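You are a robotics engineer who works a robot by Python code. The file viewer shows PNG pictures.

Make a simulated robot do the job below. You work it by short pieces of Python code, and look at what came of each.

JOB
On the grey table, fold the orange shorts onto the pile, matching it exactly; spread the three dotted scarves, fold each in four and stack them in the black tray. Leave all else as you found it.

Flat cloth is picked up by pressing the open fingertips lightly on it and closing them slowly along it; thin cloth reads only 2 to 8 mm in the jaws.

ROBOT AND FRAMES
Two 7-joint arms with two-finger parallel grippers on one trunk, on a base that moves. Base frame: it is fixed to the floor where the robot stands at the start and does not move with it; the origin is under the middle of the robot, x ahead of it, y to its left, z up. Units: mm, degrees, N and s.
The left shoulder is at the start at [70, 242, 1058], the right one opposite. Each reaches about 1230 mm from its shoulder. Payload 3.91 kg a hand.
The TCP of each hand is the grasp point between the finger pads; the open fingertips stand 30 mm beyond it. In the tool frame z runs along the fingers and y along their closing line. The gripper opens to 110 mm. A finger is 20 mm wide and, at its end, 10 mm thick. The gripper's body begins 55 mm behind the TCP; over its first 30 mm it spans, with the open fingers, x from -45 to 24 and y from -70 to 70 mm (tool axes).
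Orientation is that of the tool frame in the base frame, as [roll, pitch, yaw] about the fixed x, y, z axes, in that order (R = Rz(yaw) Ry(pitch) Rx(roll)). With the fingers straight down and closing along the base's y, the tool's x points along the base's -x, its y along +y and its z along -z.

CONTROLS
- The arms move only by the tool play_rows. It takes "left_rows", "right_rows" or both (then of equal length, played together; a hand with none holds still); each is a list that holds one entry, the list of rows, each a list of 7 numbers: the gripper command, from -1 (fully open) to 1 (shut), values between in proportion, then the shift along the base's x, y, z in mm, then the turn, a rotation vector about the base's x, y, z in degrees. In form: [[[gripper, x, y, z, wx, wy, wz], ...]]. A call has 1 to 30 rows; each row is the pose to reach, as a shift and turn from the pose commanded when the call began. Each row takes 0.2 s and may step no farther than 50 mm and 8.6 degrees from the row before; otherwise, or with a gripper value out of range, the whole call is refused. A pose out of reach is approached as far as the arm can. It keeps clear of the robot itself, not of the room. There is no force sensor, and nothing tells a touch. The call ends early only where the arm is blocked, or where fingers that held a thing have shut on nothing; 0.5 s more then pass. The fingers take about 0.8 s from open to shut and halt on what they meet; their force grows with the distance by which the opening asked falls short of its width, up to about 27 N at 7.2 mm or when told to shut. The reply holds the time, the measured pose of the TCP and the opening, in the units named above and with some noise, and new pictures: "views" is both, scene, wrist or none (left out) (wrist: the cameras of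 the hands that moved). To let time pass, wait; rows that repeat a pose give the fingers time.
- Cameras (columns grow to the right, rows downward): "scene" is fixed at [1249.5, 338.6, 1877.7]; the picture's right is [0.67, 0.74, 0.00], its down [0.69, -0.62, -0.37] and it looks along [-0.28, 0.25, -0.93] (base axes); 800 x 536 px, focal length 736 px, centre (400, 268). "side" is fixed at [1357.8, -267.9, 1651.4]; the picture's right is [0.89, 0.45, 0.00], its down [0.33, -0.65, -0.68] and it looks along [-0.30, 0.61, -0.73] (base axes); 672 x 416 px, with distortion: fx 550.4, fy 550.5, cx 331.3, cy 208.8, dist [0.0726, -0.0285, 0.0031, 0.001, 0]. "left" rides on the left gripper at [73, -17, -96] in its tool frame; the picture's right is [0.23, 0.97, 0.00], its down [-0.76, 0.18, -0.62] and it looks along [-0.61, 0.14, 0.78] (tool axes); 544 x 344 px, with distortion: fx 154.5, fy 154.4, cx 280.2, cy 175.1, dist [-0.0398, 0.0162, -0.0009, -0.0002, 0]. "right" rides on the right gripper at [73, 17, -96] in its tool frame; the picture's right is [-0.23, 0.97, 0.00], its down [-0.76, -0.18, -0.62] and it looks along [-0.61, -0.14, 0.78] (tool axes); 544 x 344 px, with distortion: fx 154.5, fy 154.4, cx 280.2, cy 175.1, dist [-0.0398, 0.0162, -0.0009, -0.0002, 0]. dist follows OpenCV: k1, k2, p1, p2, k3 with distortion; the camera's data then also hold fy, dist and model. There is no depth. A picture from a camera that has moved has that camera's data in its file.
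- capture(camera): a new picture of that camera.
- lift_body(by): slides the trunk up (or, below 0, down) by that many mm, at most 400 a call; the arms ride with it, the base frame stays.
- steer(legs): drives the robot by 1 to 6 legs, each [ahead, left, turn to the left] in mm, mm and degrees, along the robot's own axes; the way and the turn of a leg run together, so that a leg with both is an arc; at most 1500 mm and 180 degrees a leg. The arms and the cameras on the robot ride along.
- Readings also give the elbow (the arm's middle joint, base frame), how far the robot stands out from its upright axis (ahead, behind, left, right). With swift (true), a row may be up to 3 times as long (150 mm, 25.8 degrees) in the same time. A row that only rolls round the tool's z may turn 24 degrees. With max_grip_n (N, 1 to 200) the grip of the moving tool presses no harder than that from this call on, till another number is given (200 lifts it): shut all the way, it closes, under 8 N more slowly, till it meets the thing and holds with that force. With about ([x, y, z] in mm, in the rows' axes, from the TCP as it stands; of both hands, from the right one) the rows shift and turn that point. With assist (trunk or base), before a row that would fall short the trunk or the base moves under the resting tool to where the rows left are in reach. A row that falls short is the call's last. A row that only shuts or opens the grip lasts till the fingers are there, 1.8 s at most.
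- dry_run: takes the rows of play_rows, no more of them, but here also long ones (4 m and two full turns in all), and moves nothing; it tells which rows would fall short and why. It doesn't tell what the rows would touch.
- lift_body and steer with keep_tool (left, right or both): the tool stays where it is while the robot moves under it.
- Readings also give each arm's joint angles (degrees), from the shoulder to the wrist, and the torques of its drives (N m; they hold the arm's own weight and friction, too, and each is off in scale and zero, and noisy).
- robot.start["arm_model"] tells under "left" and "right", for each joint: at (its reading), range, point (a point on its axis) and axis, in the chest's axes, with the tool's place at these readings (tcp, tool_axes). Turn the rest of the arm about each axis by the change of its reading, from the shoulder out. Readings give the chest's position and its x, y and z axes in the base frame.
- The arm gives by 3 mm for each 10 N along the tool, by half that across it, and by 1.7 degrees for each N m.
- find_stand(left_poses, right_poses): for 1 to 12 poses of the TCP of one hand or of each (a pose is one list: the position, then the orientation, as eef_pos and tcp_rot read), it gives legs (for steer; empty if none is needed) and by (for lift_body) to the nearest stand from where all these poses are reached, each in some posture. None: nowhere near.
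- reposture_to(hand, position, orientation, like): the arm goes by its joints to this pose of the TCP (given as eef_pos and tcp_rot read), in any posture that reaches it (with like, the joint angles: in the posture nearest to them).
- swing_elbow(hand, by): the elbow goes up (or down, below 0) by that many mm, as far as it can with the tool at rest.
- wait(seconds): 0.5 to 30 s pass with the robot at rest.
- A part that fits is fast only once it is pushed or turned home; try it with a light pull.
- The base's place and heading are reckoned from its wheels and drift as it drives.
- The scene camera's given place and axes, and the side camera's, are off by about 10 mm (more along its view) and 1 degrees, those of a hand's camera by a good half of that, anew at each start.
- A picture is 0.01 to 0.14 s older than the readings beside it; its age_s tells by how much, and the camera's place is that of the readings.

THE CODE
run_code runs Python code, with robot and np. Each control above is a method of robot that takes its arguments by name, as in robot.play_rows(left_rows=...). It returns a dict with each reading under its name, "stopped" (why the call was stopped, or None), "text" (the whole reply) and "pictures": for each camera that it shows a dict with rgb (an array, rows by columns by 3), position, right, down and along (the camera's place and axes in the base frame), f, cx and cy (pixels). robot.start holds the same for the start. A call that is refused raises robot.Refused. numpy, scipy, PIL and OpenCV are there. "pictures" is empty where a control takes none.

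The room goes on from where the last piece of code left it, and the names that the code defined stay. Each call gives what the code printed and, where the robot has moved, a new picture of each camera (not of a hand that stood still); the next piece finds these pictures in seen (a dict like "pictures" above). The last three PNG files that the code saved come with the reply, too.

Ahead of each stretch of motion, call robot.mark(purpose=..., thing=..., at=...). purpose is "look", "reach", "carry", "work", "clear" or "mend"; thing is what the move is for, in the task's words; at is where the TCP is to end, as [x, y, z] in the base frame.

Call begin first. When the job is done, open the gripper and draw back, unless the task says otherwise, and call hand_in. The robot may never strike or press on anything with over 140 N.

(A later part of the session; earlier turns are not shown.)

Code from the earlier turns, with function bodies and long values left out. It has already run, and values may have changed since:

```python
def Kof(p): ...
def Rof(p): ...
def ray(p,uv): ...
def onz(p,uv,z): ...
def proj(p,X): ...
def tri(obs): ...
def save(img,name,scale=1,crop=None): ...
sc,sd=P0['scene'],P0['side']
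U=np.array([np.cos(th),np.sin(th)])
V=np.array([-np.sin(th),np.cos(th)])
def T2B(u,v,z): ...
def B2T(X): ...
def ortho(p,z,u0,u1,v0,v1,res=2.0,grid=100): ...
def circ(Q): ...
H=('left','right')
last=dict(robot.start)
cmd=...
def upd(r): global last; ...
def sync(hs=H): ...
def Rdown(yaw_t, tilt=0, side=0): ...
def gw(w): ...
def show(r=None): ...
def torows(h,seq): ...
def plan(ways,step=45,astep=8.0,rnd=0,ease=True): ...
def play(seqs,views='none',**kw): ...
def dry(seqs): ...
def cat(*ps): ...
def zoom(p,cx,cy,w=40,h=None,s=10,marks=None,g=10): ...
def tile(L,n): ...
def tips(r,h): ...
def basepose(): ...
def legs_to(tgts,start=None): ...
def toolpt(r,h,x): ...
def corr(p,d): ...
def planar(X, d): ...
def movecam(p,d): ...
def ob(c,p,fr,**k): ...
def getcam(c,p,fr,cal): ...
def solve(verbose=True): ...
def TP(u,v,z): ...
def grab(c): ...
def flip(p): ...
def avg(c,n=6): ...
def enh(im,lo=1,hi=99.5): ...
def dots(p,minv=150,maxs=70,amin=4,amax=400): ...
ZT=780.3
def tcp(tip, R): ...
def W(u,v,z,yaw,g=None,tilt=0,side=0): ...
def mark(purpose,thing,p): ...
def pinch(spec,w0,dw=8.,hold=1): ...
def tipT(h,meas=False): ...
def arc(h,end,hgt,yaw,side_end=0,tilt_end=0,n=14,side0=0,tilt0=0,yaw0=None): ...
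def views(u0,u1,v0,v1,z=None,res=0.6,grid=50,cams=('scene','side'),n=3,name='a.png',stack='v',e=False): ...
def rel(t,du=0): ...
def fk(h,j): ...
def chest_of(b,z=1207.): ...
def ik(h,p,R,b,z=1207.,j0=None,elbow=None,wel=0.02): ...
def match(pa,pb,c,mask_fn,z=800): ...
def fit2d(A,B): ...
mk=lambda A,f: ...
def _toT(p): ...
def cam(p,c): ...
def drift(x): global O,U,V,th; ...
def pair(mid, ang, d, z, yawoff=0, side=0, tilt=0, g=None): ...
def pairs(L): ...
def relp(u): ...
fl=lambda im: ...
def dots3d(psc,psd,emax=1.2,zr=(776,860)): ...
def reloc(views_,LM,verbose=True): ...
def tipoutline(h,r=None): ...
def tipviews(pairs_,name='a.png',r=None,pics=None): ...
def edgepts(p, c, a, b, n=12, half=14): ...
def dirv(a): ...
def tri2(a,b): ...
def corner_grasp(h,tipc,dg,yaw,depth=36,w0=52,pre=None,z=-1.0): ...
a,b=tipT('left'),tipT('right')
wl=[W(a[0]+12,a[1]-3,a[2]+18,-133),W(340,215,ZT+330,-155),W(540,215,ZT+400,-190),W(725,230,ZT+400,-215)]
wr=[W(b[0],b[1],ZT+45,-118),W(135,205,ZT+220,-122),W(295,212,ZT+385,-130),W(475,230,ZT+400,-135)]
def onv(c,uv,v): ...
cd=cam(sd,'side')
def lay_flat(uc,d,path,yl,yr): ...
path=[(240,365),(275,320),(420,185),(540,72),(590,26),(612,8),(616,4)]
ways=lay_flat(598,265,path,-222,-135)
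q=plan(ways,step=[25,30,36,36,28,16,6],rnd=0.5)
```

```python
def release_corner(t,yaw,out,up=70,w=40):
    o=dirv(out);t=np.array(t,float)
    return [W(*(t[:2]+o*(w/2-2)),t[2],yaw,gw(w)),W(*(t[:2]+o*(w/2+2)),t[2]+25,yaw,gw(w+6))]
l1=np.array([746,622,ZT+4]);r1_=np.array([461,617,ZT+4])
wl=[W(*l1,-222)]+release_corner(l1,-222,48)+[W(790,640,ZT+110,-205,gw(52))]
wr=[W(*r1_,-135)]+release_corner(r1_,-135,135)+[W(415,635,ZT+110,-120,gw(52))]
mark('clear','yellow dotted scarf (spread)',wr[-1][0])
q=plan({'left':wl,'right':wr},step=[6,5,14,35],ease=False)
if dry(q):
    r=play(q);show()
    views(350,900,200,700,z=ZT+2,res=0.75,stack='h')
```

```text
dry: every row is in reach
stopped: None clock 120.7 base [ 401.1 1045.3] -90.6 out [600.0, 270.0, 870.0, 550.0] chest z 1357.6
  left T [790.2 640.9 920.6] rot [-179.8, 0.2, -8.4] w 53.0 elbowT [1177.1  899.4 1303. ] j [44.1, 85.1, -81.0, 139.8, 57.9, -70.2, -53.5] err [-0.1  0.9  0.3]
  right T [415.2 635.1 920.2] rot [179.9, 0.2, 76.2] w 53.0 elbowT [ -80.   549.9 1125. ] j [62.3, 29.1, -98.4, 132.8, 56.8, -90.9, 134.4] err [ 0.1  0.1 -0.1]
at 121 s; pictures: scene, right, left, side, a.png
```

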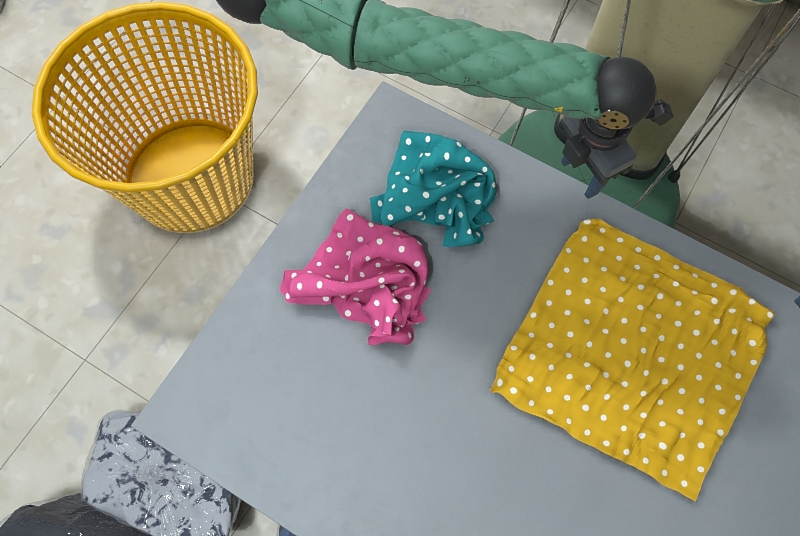

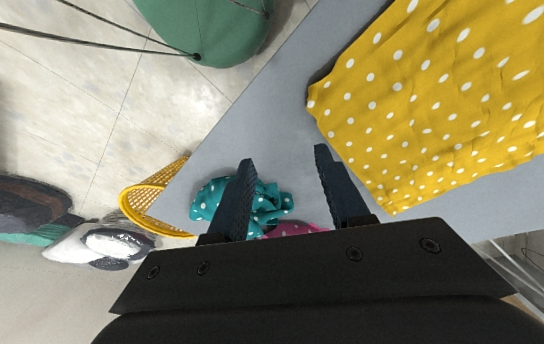

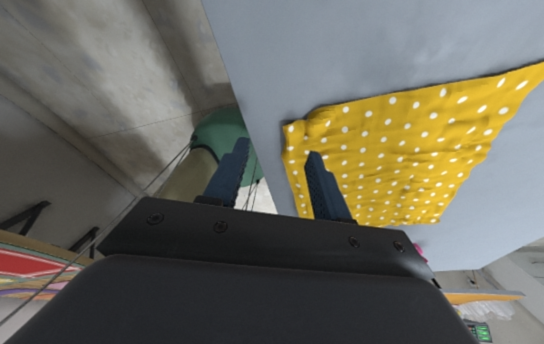

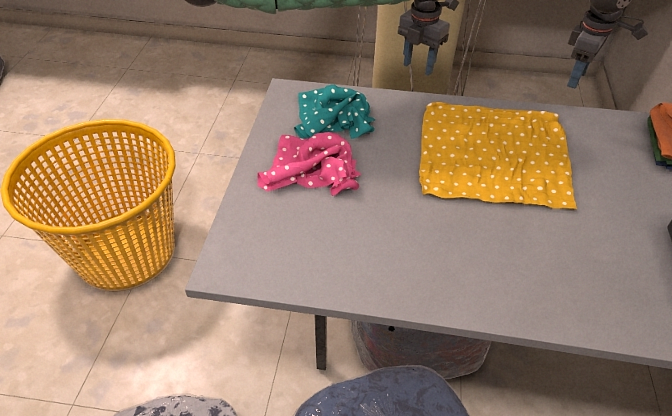

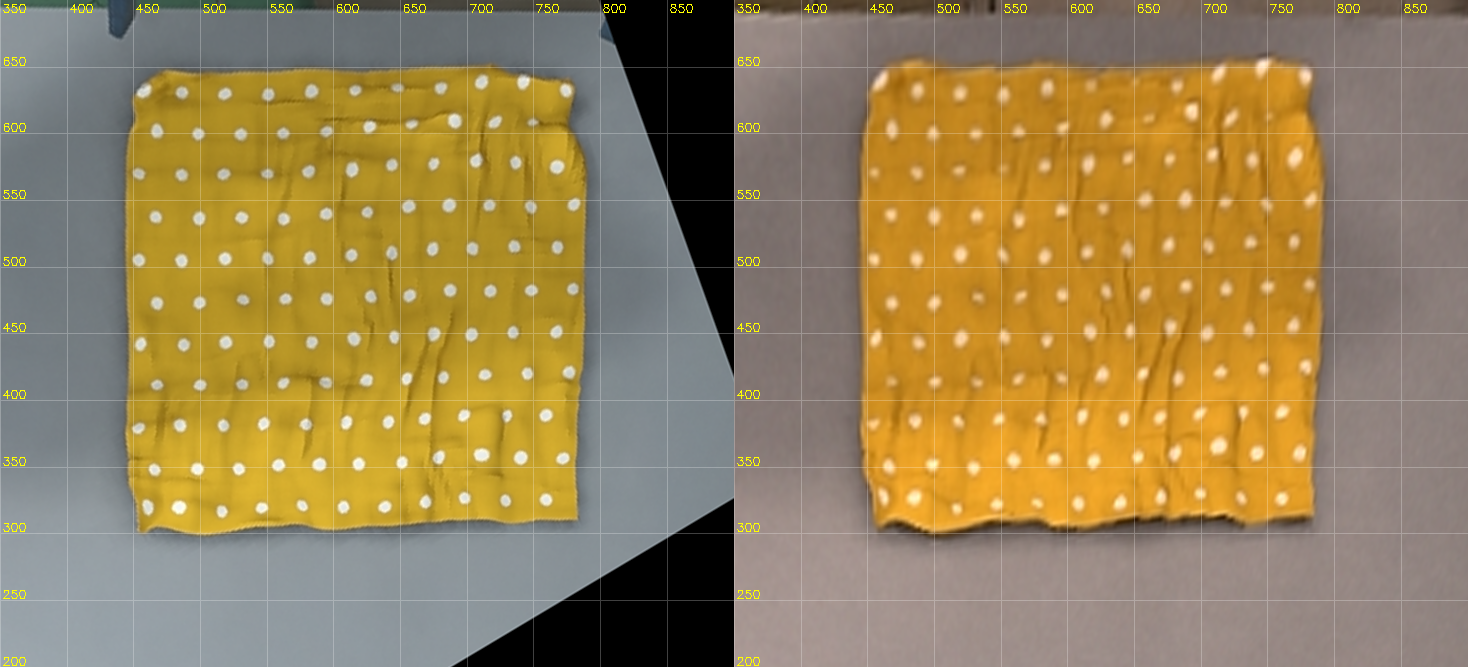

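```python
mark('reach','middle line of the yellow dotted scarf',W(616,326,ZT,-90)[0])
wl=[W(690,440,ZT+90,-125,gw(52)),W(616,326,ZT+30,-90,gw(52)),W(616,326,ZT+8,-90),W(616,326,ZT-0.5,-90)]
wr=[W(540,630,ZT+85,-100,gw(52)),W(616,626,ZT+30,-90,gw(52)),W(616,626,ZT+8,-90),W(616,626,ZT-0.5,-90)]
q=plan({'left':wl,'right':wr},step=[45,38,15,5],astep=8.4,rnd=0.5);print(len(q['left']))
if dry(q):
    r=play(q);show()
    r=play(pinch({'left':(0,0),'right':(0,0)},52,hold=1));show()
    views(350,900,200,700,z=ZT+2,res=0.75,stack='h')
```

```text
18
dry: every row is in reach
stopped: None clock 125.0 base [ 401.1 1045.3] -90.6 out [770.0, 270.0, 690.0, 340.0] chest z 1357.6
  left T [615.8 326.9 811.8] rot [-180.0, 0.2, 106.2] w 51.8 elbowT [ 990.8  654.9 1088. ] j [47.1, 44.4, -70.8, 100.2, 58.1, -82.8, 53.5] err [-0.5  0.8  2. ]
  right T [616.4 626.2 811.6] rot [-180.0, -0.1, 106.6] w 50.2 elbowT [ 134.   512.2 1083. ] j [60.5, 5.4, -105.6, 108.2, 55.8, -83.5, 107.7] err [0.3 0.3 1.8]
stopped: None clock 132.1 base [ 401.1 1045.3] -90.6 out [770.0, 270.0, 690.0, 340.0] chest z 1357.5
  left T [616.1 326.8 811.9] rot [-180.0, 0.0, 106.3] w 2.2 elbowT [ 990.8  654.9 1088. ] j [47.1, 44.4, -70.7, 100.2, 58.3, -83.0, 53.4] err [-0.1  0.8  2.1]
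  right T [616.5 626.3 811.6] rot [-180.0, -0.2, 106.4] w 11.4 elbowT [ 134.   512.2 1081. ] j [60.3, 5.5, -105.4, 108.2, 55.8, -83.6, 107.7] err [0.4 0.4 1.8]
at 132 s; pictures: scene, right, left, side, a.png
```

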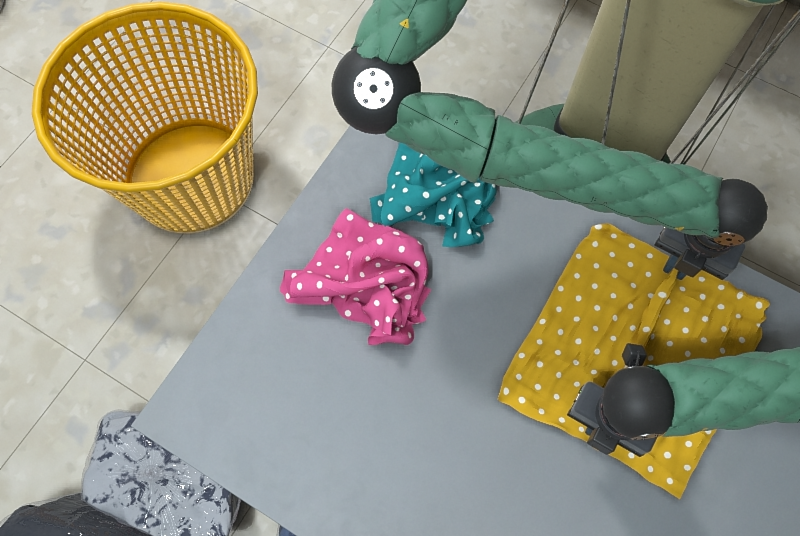

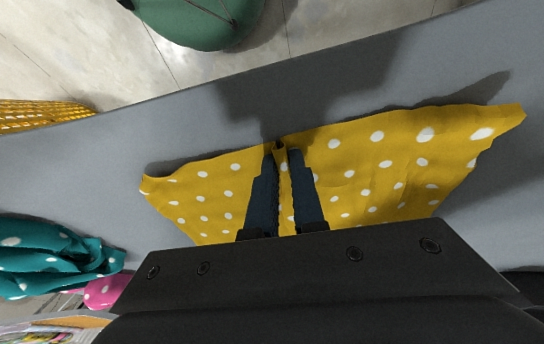

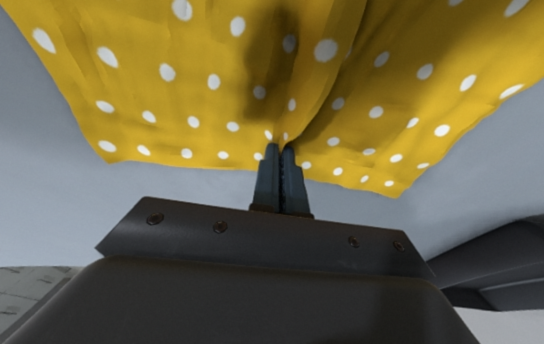

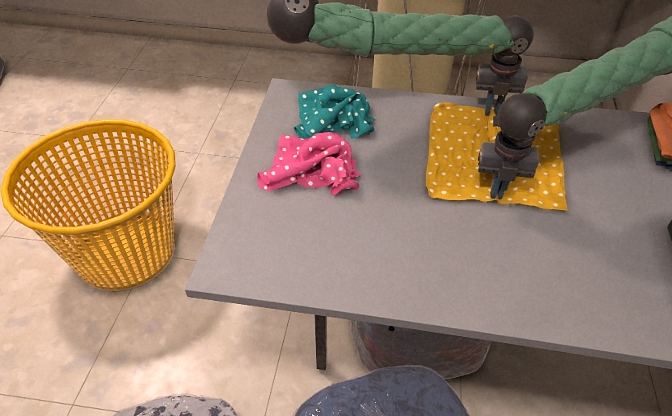

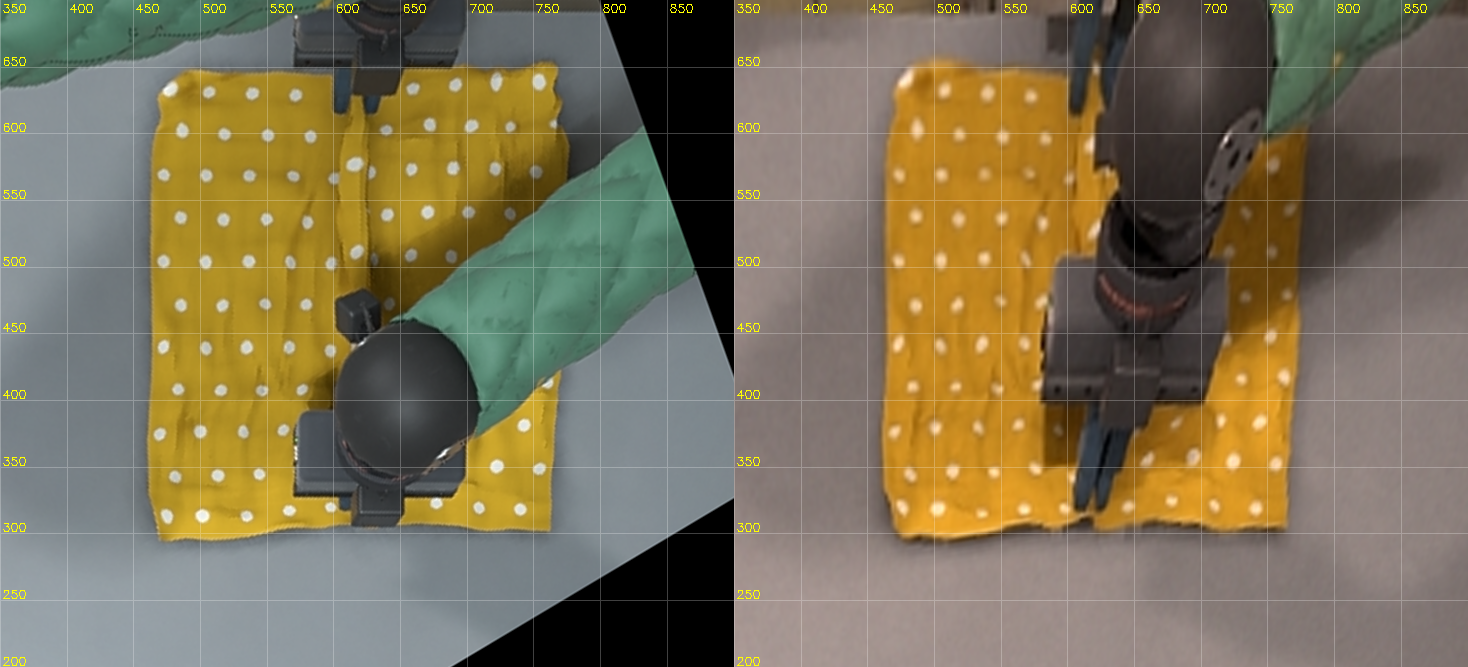

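```python
print(last['text'][:200])
mark('reach','middle line of the yellow dotted scarf (finish the pinch)',W(616,626,ZT+2,-90)[0])
seqs={h:[(cmd[h]['p']+np.array([0,0,dz]),cmd[h]['R'],1.0) for dz in (1.2,2.2)] for h in H}
r=play(seqs);show()
save(np.hstack([zoom(avg('left',2),280,150,100,100,s=6,g=50),zoom(avg('right',2),285,160,100,100,s=6,g=50)]),'b.png')
```

```text
clock: 132.1
left_eef_pos: [1317.8, 652.7, 811.9]
left_tcp_rot: [-180.0, 0.0, 106.3]
left_grip_width: 2.2
left_joint angles: [47.1, 44.4, -70.7, 100.2, 58.3, -83.0, 53.4]
left_joint torques: [32.44, 1
stopped: None clock 132.8 base [ 401.2 1045.3] -90.6 out [770.0, 270.0, 690.0, 340.0] chest z 1357.3
  left T [616.1 327.2 812.4] rot [-180.0, -0.1, 106.3] w 2.2 elbowT [ 991.8  654.6 1088. ] j [47.1, 44.4, -70.7, 100.3, 58.3, -83.1, 53.5] err [-0.3  1.2  0.4]
  right T [616.5 626.1 811.8] rot [-180.0, -0.2, 106.4] w 11.4 elbowT [ 134.   512.2 1081. ] j [60.3, 5.5, -105.4, 108.3, 55.8, -83.7, 107.8] err [ 0.4  0.2 -0.2]
at 133 s; pictures: scene, side, b.png
```

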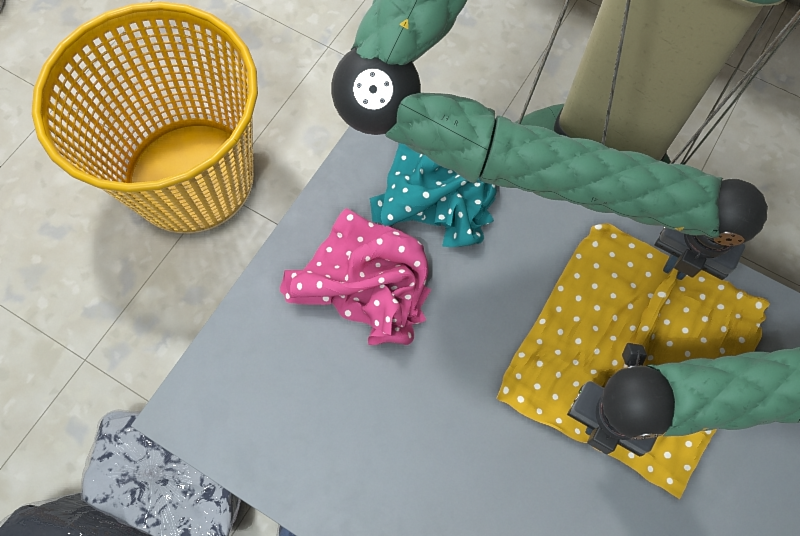

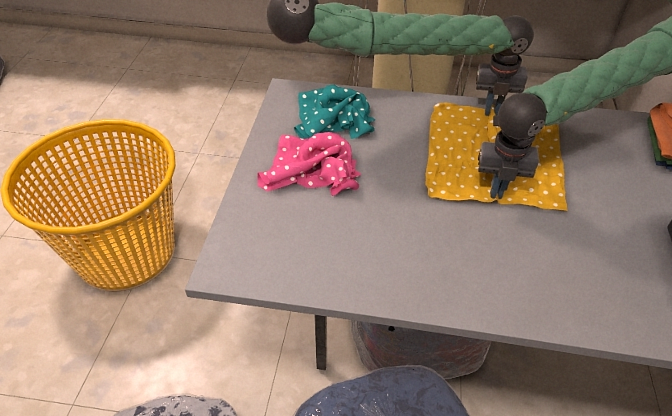

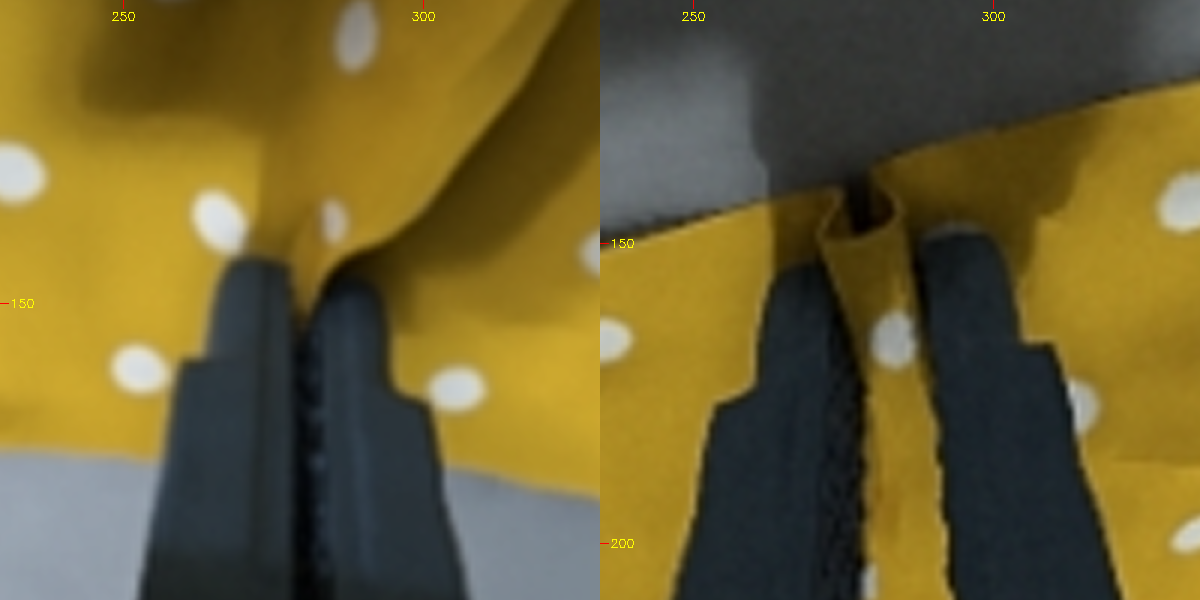

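```python
def fold1(u0,vl,vr,ush=70,L=150):
    up=[(u0+4,30,0),(u0+ush*0.7,L-25,0),(u0+ush,L+24,0)]
    ut=u0+ush-6
    dn=[(ut,L+2,0),(ut-0.33*L-5,0.70*L,14),(ut-0.66*L-8,0.39*L,32),(ut-L+2,24,44),(ut-L-14,13,47)]
    f=lambda P_:{'left':[W(u,vl,ZT+h,-90,None,0,s_) for u,h,s_ in P_],'right':[W(u,vr,ZT+h,-90,None,0,s_) for u,h,s_ in P_]}
    return f(up),f(dn),f(up+dn)
up,dn,al=fold1(616,324.5,627.5)
mark('work','yellow dotted scarf (first fold)',dn['left'][-1][0])
if dry(plan(al)):
    r=play(plan(up,step=[14,30,22],rnd=0.5));show()
    save(np.hstack([zoom(avg('scene',2),660,360,280,280,s=2.6,g=50),zoom(avg('side',2),540,130,182,182,s=4,g=50)]),'a.png')
```

```text
dry: every row is in reach
stopped: None clock 135.1 base [ 401.1 1045.3] -90.6 out [770.0, 270.0, 760.0, 310.0] chest z 1358.1
  left T [685.8 325.3 984.7] rot [-179.9, -0.1, 106.3] w 2.2 elbowT [1053.5  669.9 1171. ] j [54.7, 53.6, -64.6, 109.9, 69.2, -92.7, 52.0] err [-0.5  0.7  0.4]
  right T [686.3 627.4 983.8] rot [-180.0, -0.2, 106.4] w 11.2 elbowT [ 207.4  478.2 1156. ] j [68.2, -2.2, -94.8, 111.2, 67.8, -94.2, 112.5] err [ 0.3 -0.  -0.5]
at 136 s; pictures: scene, right, left, side, a.png
```

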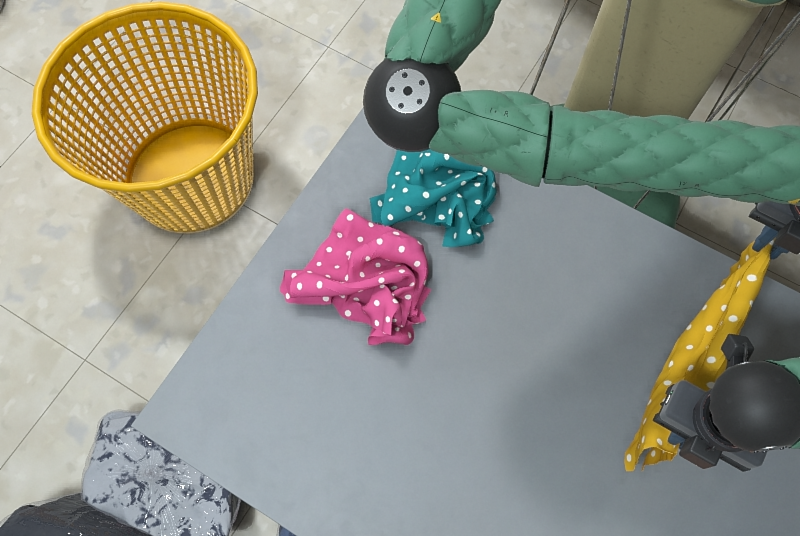

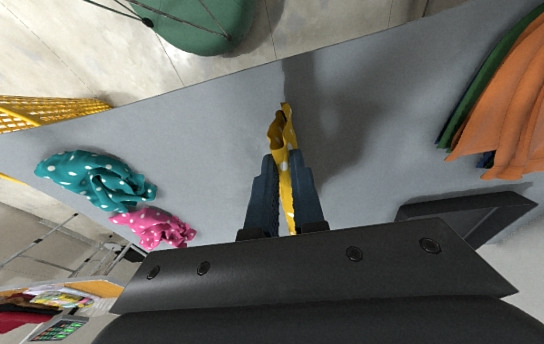

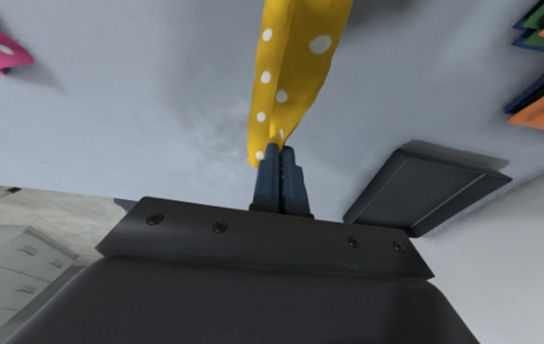

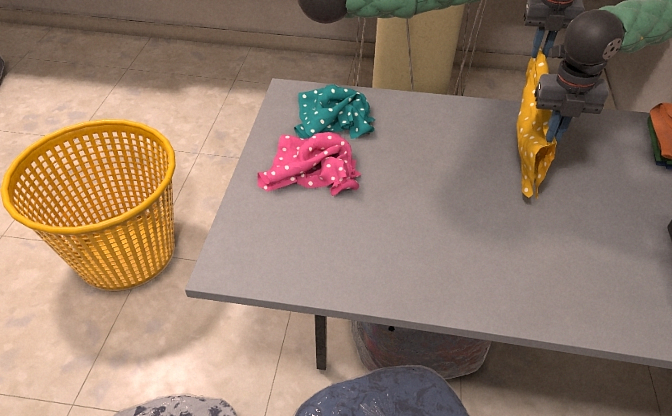

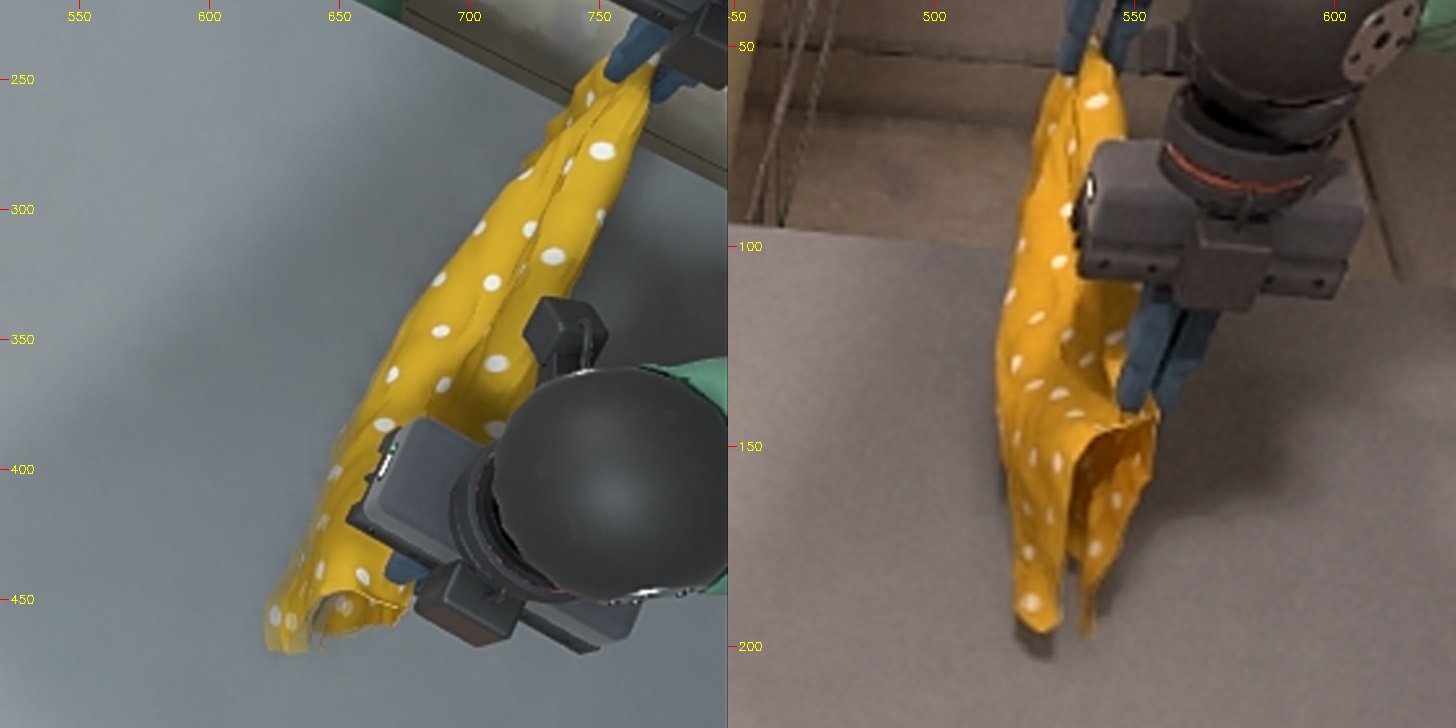

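```python
up,dn,al=fold1(616,324.5,627.5,L=158)
dn['left'][0]=W(678,324.5,ZT+161,-90);dn['right'][0]=W(678,627.5,ZT+161,-90)
r=play(plan(dn,step=[14,24,24,22,12],astep=7,rnd=0.4));show()
views(350,800,250,700,z=ZT+3,res=0.65,stack='h')
```

```text
stopped: None clock 140.8 base [ 401.1 1045.3] -90.6 out [770.0, 270.0, 470.0, 620.0] chest z 1358.1
  left T [485.7 325.4 813.8] rot [133.0, 0.1, 106.4] w 2.2 elbowT [ 766.9  470.5 1189. ] j [72.6, 17.8, -111.9, 86.1, 62.7, -108.5, 77.9] err [-0.6  0.8  0. ]
  right T [486.  628.1 813.6] rot [133.1, 0.1, 106.3] w 11.4 elbowT [-141.5  649.3 1049. ] j [47.9, 36.7, -99.5, 122.5, 39.6, -34.7, 92.9] err [-0.3  0.5 -0.2]
at 141 s; pictures: scene, right, left, side, a.png
```

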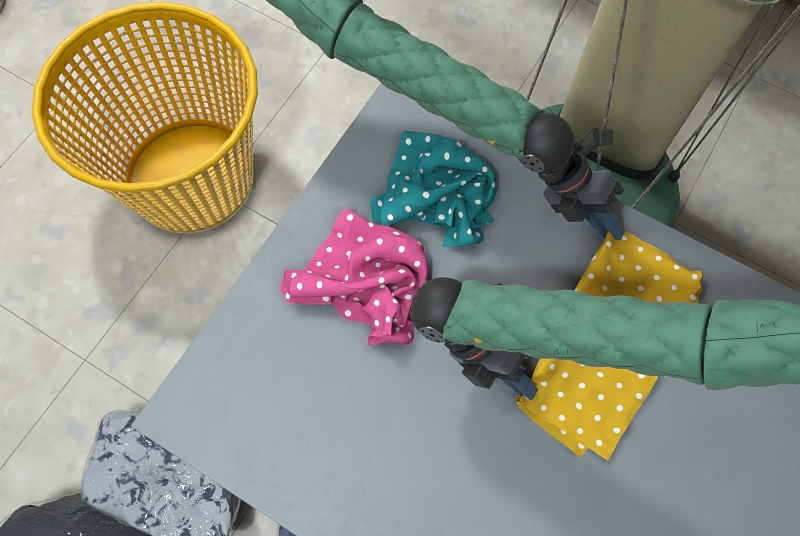

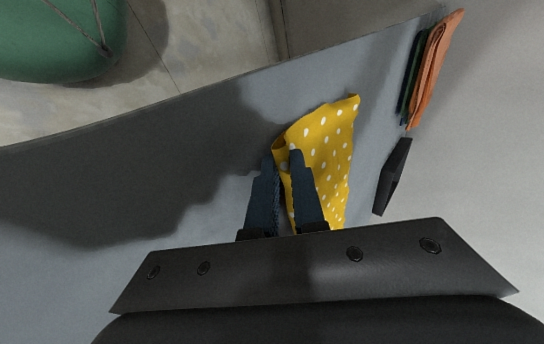

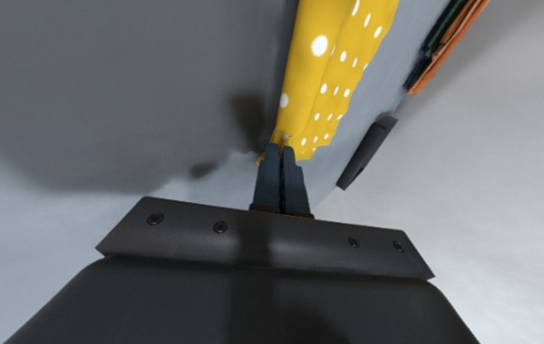

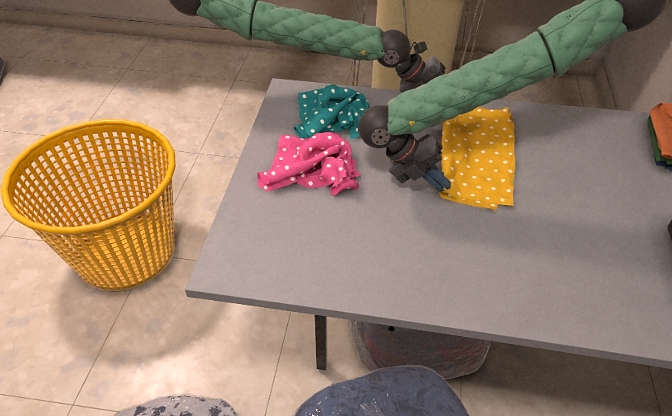

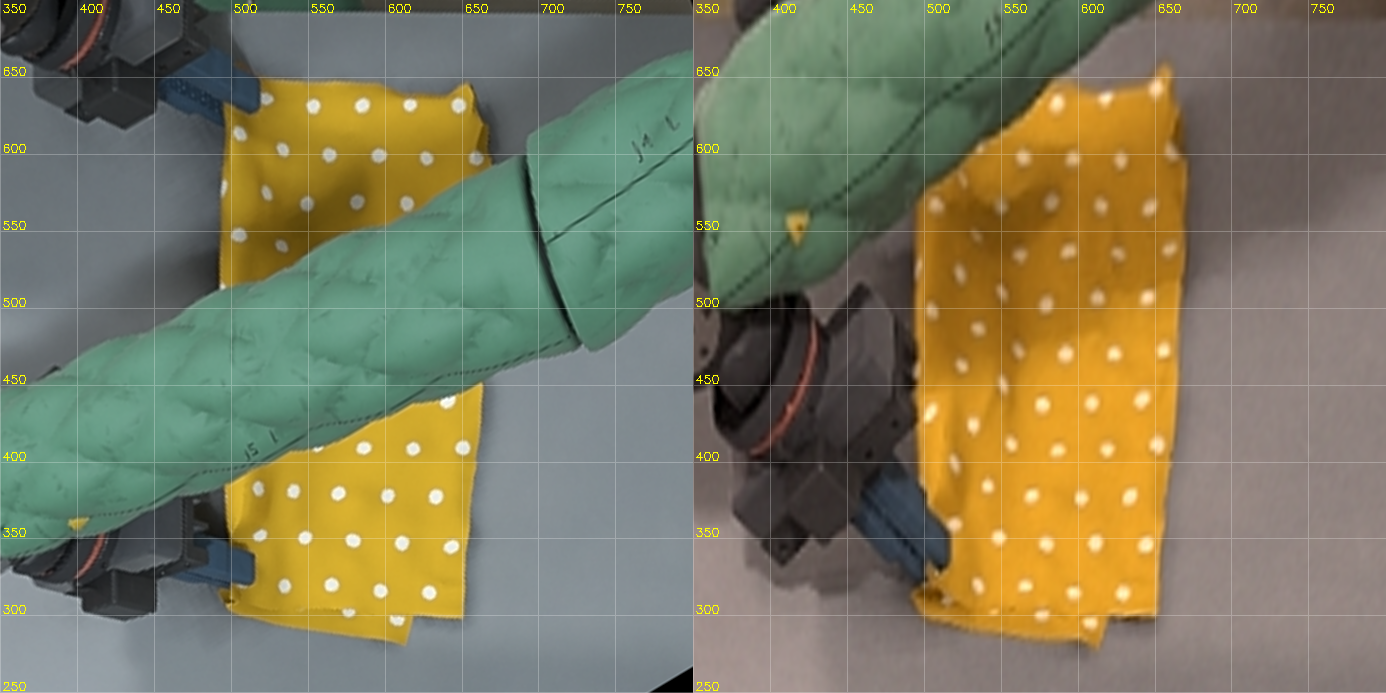

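```python
a,b=tipT('left'),tipT('right');print(a,b)
ways={'left':[W(a[0]-18,a[1],ZT+22,-90,None,0,42),W(a[0]-38,a[1],ZT+16,-90,None,0,40)],'right':[W(b[0]-15,b[1],ZT+20,-90,None,0,42),W(b[0]-31,b[1],ZT+16,-90,None,0,40)]}
r=play(plan(ways,step=10));show()
views(350,800,250,700,z=ZT+3,res=0.65,stack='h')
save(np.hstack([zoom(avg('left',2),290,120,160,160,s=4,g=50),zoom(avg('right',2),300,150,160,160,s=4,g=50)]),'b.png')
```

```text
[508.  324.5 793.3] [508.  627.5 793.3]
stopped: None clock 142.4 base [ 401.2 1045.3] -90.6 out [770.0, 270.0, 450.0, 630.0] chest z 1358.2
  left T [450.5 325.1 819.2] rot [140.0, 0.0, 106.3] w 2.2 elbowT [ 755.1  462.4 1203. ] j [74.3, 16.5, -111.9, 86.8, 66.4, -102.7, 79.0] err [-0.4  0.5 -0.1]
  right T [457.9 628.  819. ] rot [139.8, 0.2, 106.6] w 11.4 elbowT [-153.9  642.5 1069. ] j [50.5, 38.2, -100.6, 124.9, 41.0, -41.4, 93.3] err [ 0.   0.5 -0.3]
at 142 s; pictures: scene, right, left, side, a.png, b.png
```

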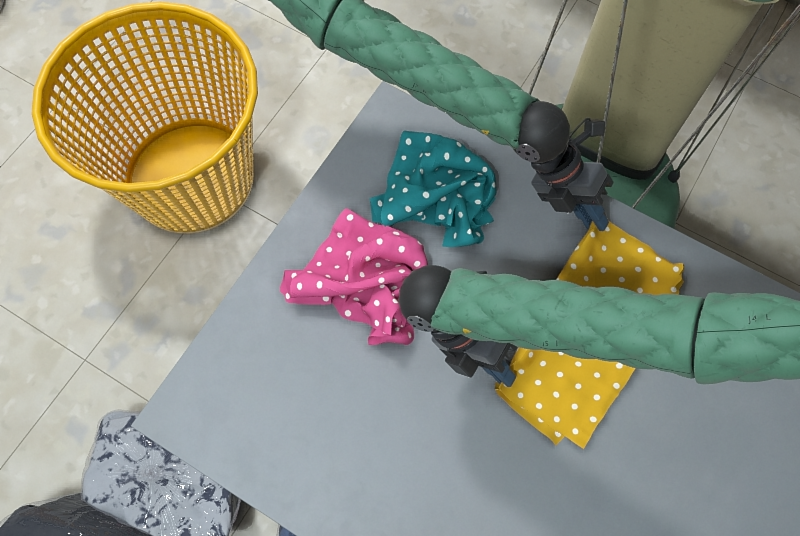

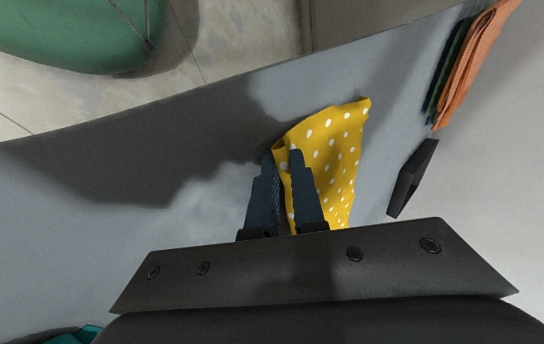

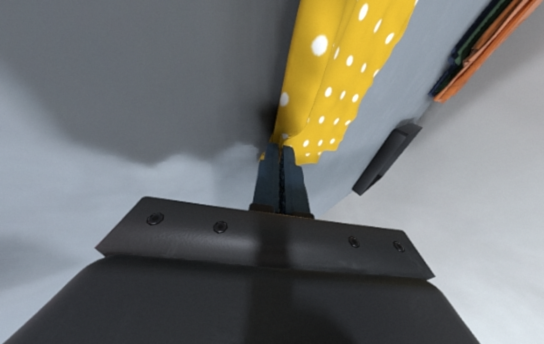

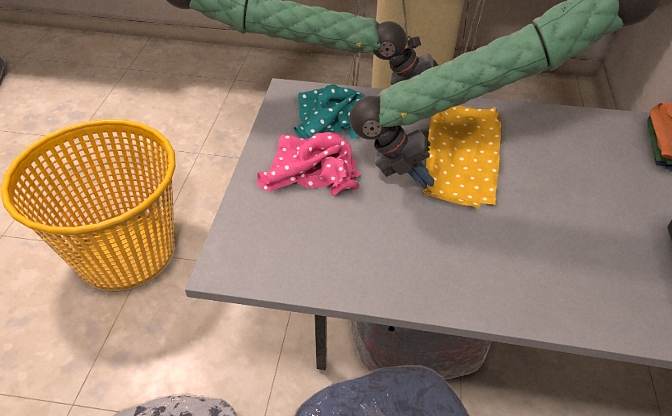

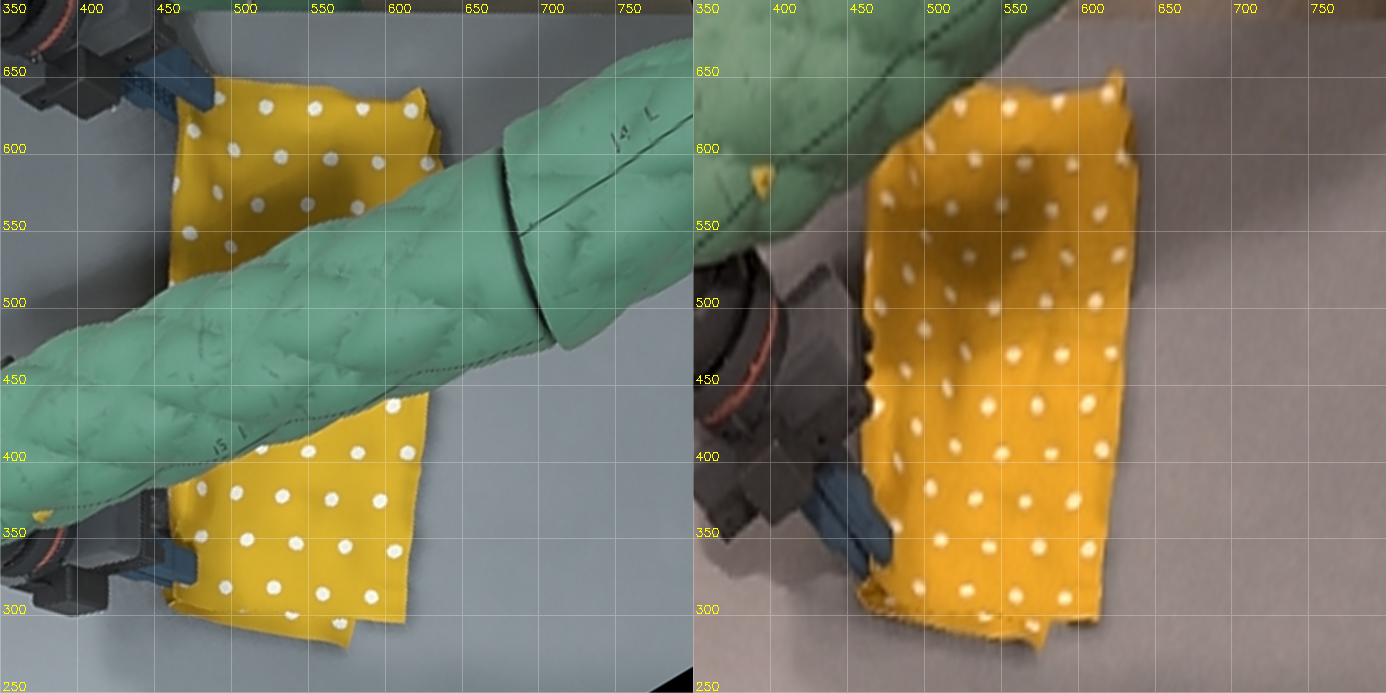

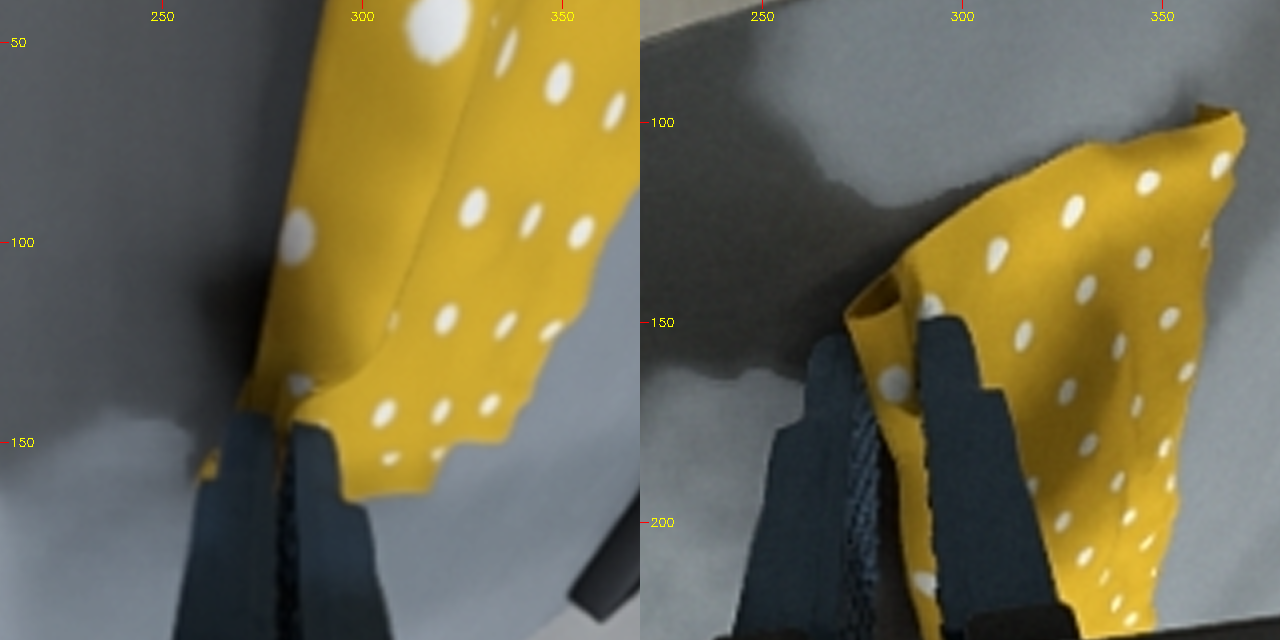

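```python
a,b=tipT('left'),tipT('right')
def relf(t): return [W(t[0]-3,t[1],t[2]+4,-90,gw(22),0,40),W(t[0]-24,t[1],t[2]+16,-90,gw(30),0,36),W(t[0]-28,t[1],t[2]+60,-90,gw(50),0,15)]
wl=relf(a)+[W(640,215,ZT+120,-60,gw(40))];wr=relf(b)+[W(400,520,ZT+130,-60,gw(40))]
mark('clear','yellow dotted scarf (folded once)',wl[-1][0])
q=plan({'left':wl,'right':wr},step=[3,13,28,42],ease=False,rnd=0.3)
if dry(q):
    r=play(q);show()
    views(350,800,250,700,z=ZT+3,res=0.65,stack='h')
```

```text
dry: every row is in reach
stopped: None clock 146.0 base [ 401.2 1045.3] -90.6 out [880.0, 270.0, 680.0, 560.0] chest z 1357.1
  left T [640.  215.6 930.1] rot [-180.0, 0.2, 136.5] w 39.8 elbowT [ 987.   567.4 1243. ] j [74.0, 44.3, -91.6, 92.0, 77.2, -77.4, 80.3] err [-0.1  0.5 -0.2]
  right T [400.8 520.4 940.2] rot [179.9, 0.0, 136.4] w 41.8 elbowT [ -89.6  510.  1243. ] j [77.4, 30.0, -104.8, 124.2, 68.3, -79.1, 66.6] err [ 0.7  0.6 -0.1]
at 146 s; pictures: scene, right, left, side, a.png
```

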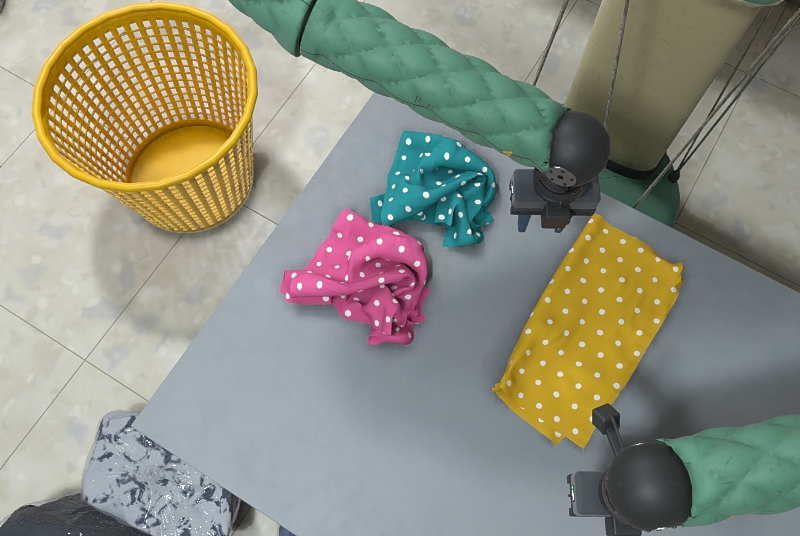

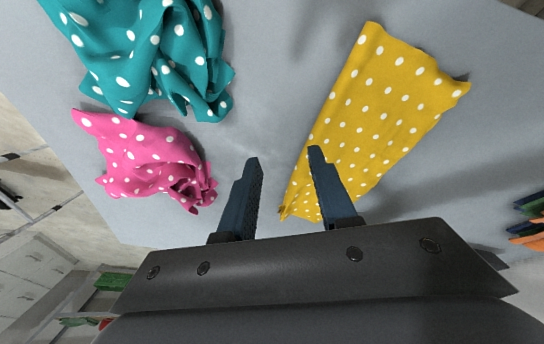

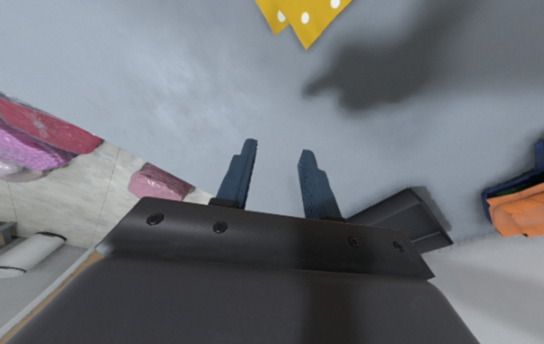

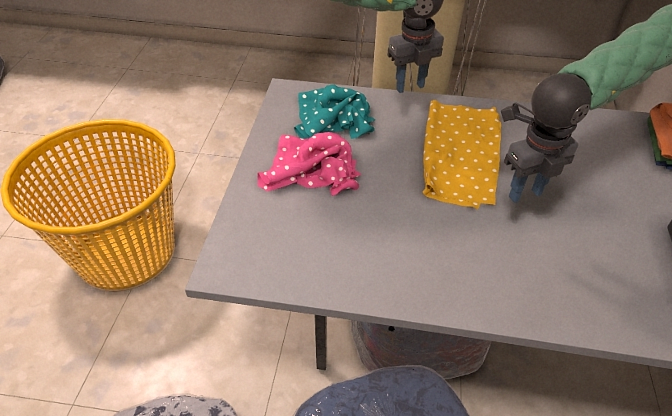

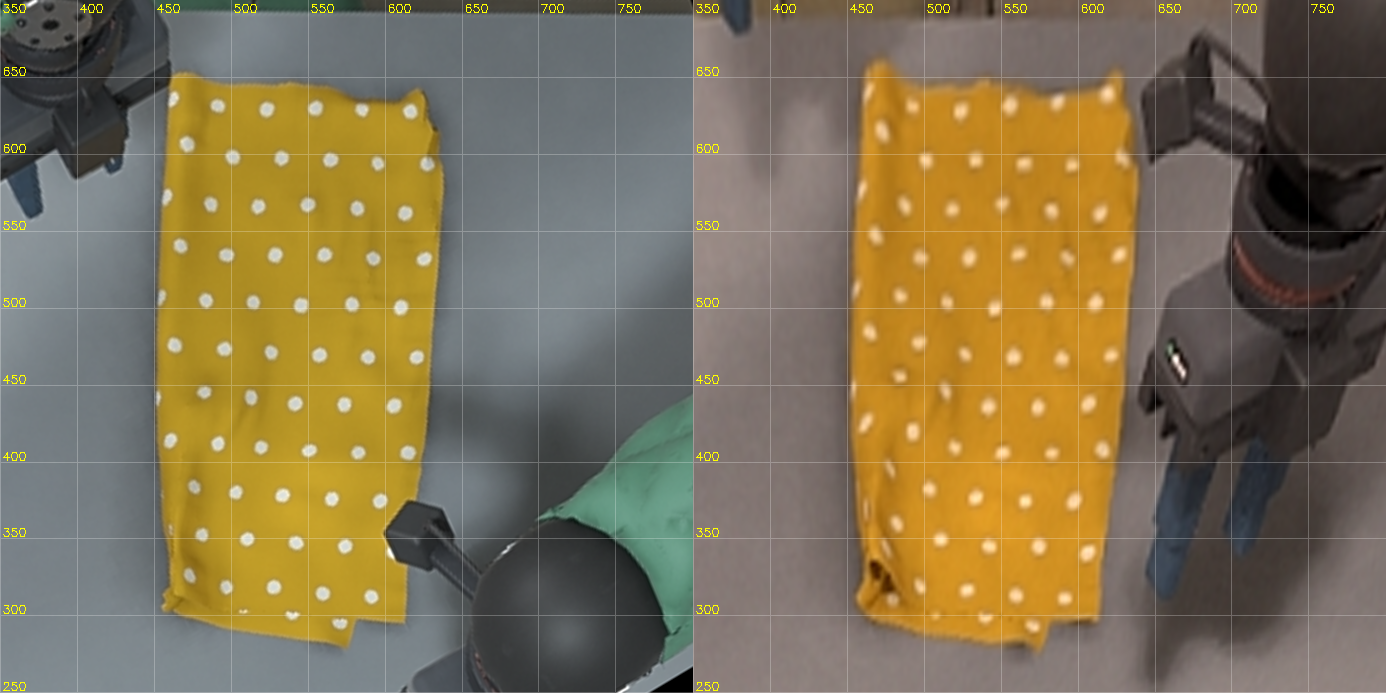

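```python
s1,s2=avg('scene',5),avg('side',5)
save(np.hstack([enh(zoom(s1,535,400,110,110,s=6.5,g=10)),enh(zoom(s2,455,185,80,79.5,s=9,g=10))[:715]]),'a.png')
```

```text
Traceback (most recent call last):
  File "code66", line 3, in <module>
    save(np.hstack([enh(zoom(s1,535,400,110,110,s=6.5,g=10)),enh(zoom(s2,455,185,80,79.5,s=9,g=10))[:715]]),'a.png')
                                                                 ~~~~^^^^^^^^^^^^^^^^^^^^^^^^^^^^^
  File "code8", line 11, in zoom
    for y in range((y0//g+1)*g,y0+h,g):
             ~~~~~^^^^^^^^^^^^^^^^^^^^
TypeError: 'float' object cannot be interpreted as an integer
at 146 s; pictures: none, as the robot has not moved
```

```python
def hs(*ims):
    h=max(i.shape[0] for i in ims);return np.hstack([np.pad(i,((0,h-i.shape[0]),(0,0),(0,0))) for i in ims])
save(hs(enh(zoom(s1,535,400,110,110,s=6.5,g=10)),enh(zoom(s2,455,185,80,80,s=9,g=10))),'a.png')
```

```text
at 146 s; pictures: a.png
```

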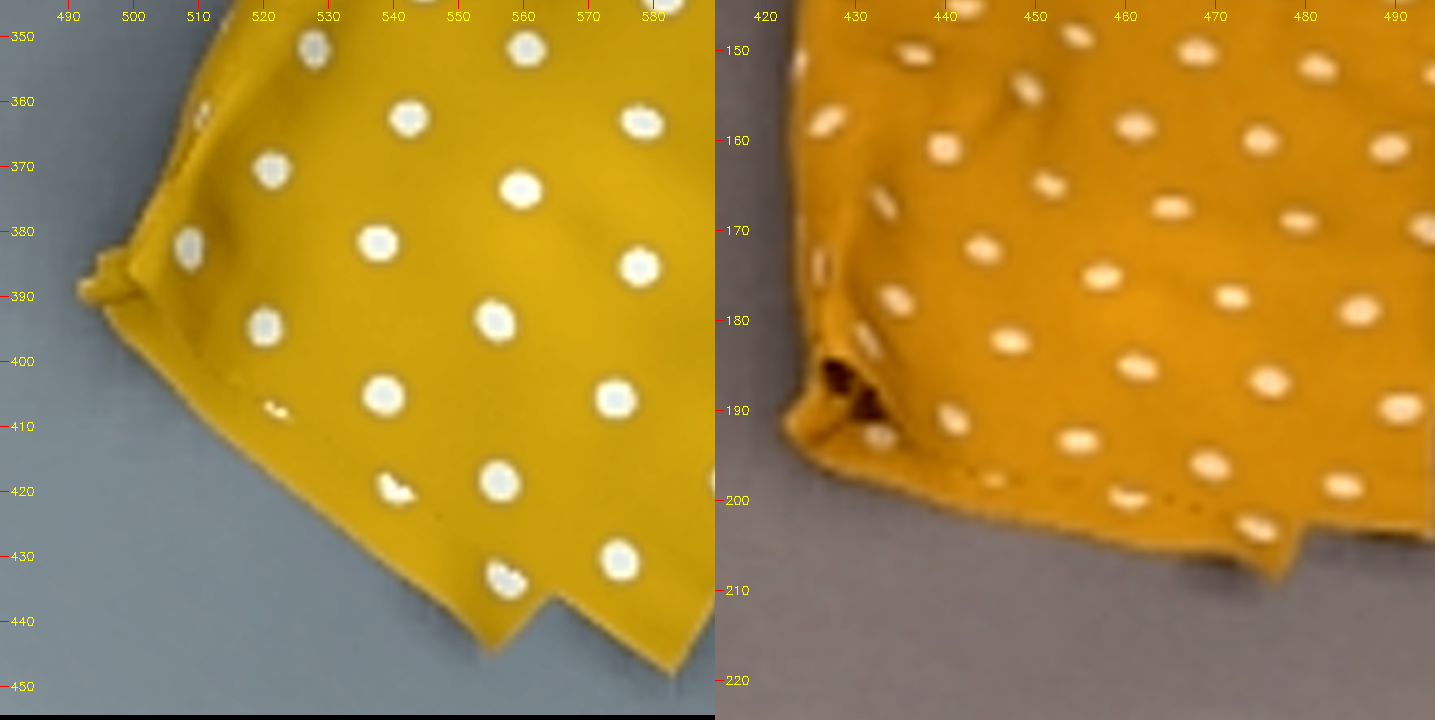

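```python
for n,a,b in [('crest',(499.3,386),(426.3,184)),('Sout',(492,389),(422.3,191.5)),('dot',(508.7,382.5),(431.3,182)),('dot2',(510.5,362),(426.2,174)),('dot3',(521.4,370.5),(434.6,177.8)),('lowcorner',(555,444.7),(476.8,208.5)),('lowdot',(557.3,433.5),(474.7,203.2)),('notch',(565,436),(480,202.5))]:
    print(n,tri2(a,b))
```

```text
crest (array([462.3, 307.3, 811.8]), np.float64(0.9))
Sout (array([455.7, 302.5, 792.2]), np.float64(0.2))
dot (array([472.6, 320.1, 807.2]), np.float64(0.1))
dot2 (array([460.7, 351. , 800.9]), np.float64(0.2))
dot3 (array([480.8, 350.1, 792.8]), np.float64(0.0))
lowcorner (array([574.9, 279.3, 782.2]), np.float64(0.1))
lowdot (array([570.8, 296. , 780.8]), np.float64(0.1))
notch (array([582. , 298.1, 782.7]), np.float64(0.0))
at 146 s; pictures: none, as the robot has not moved
```

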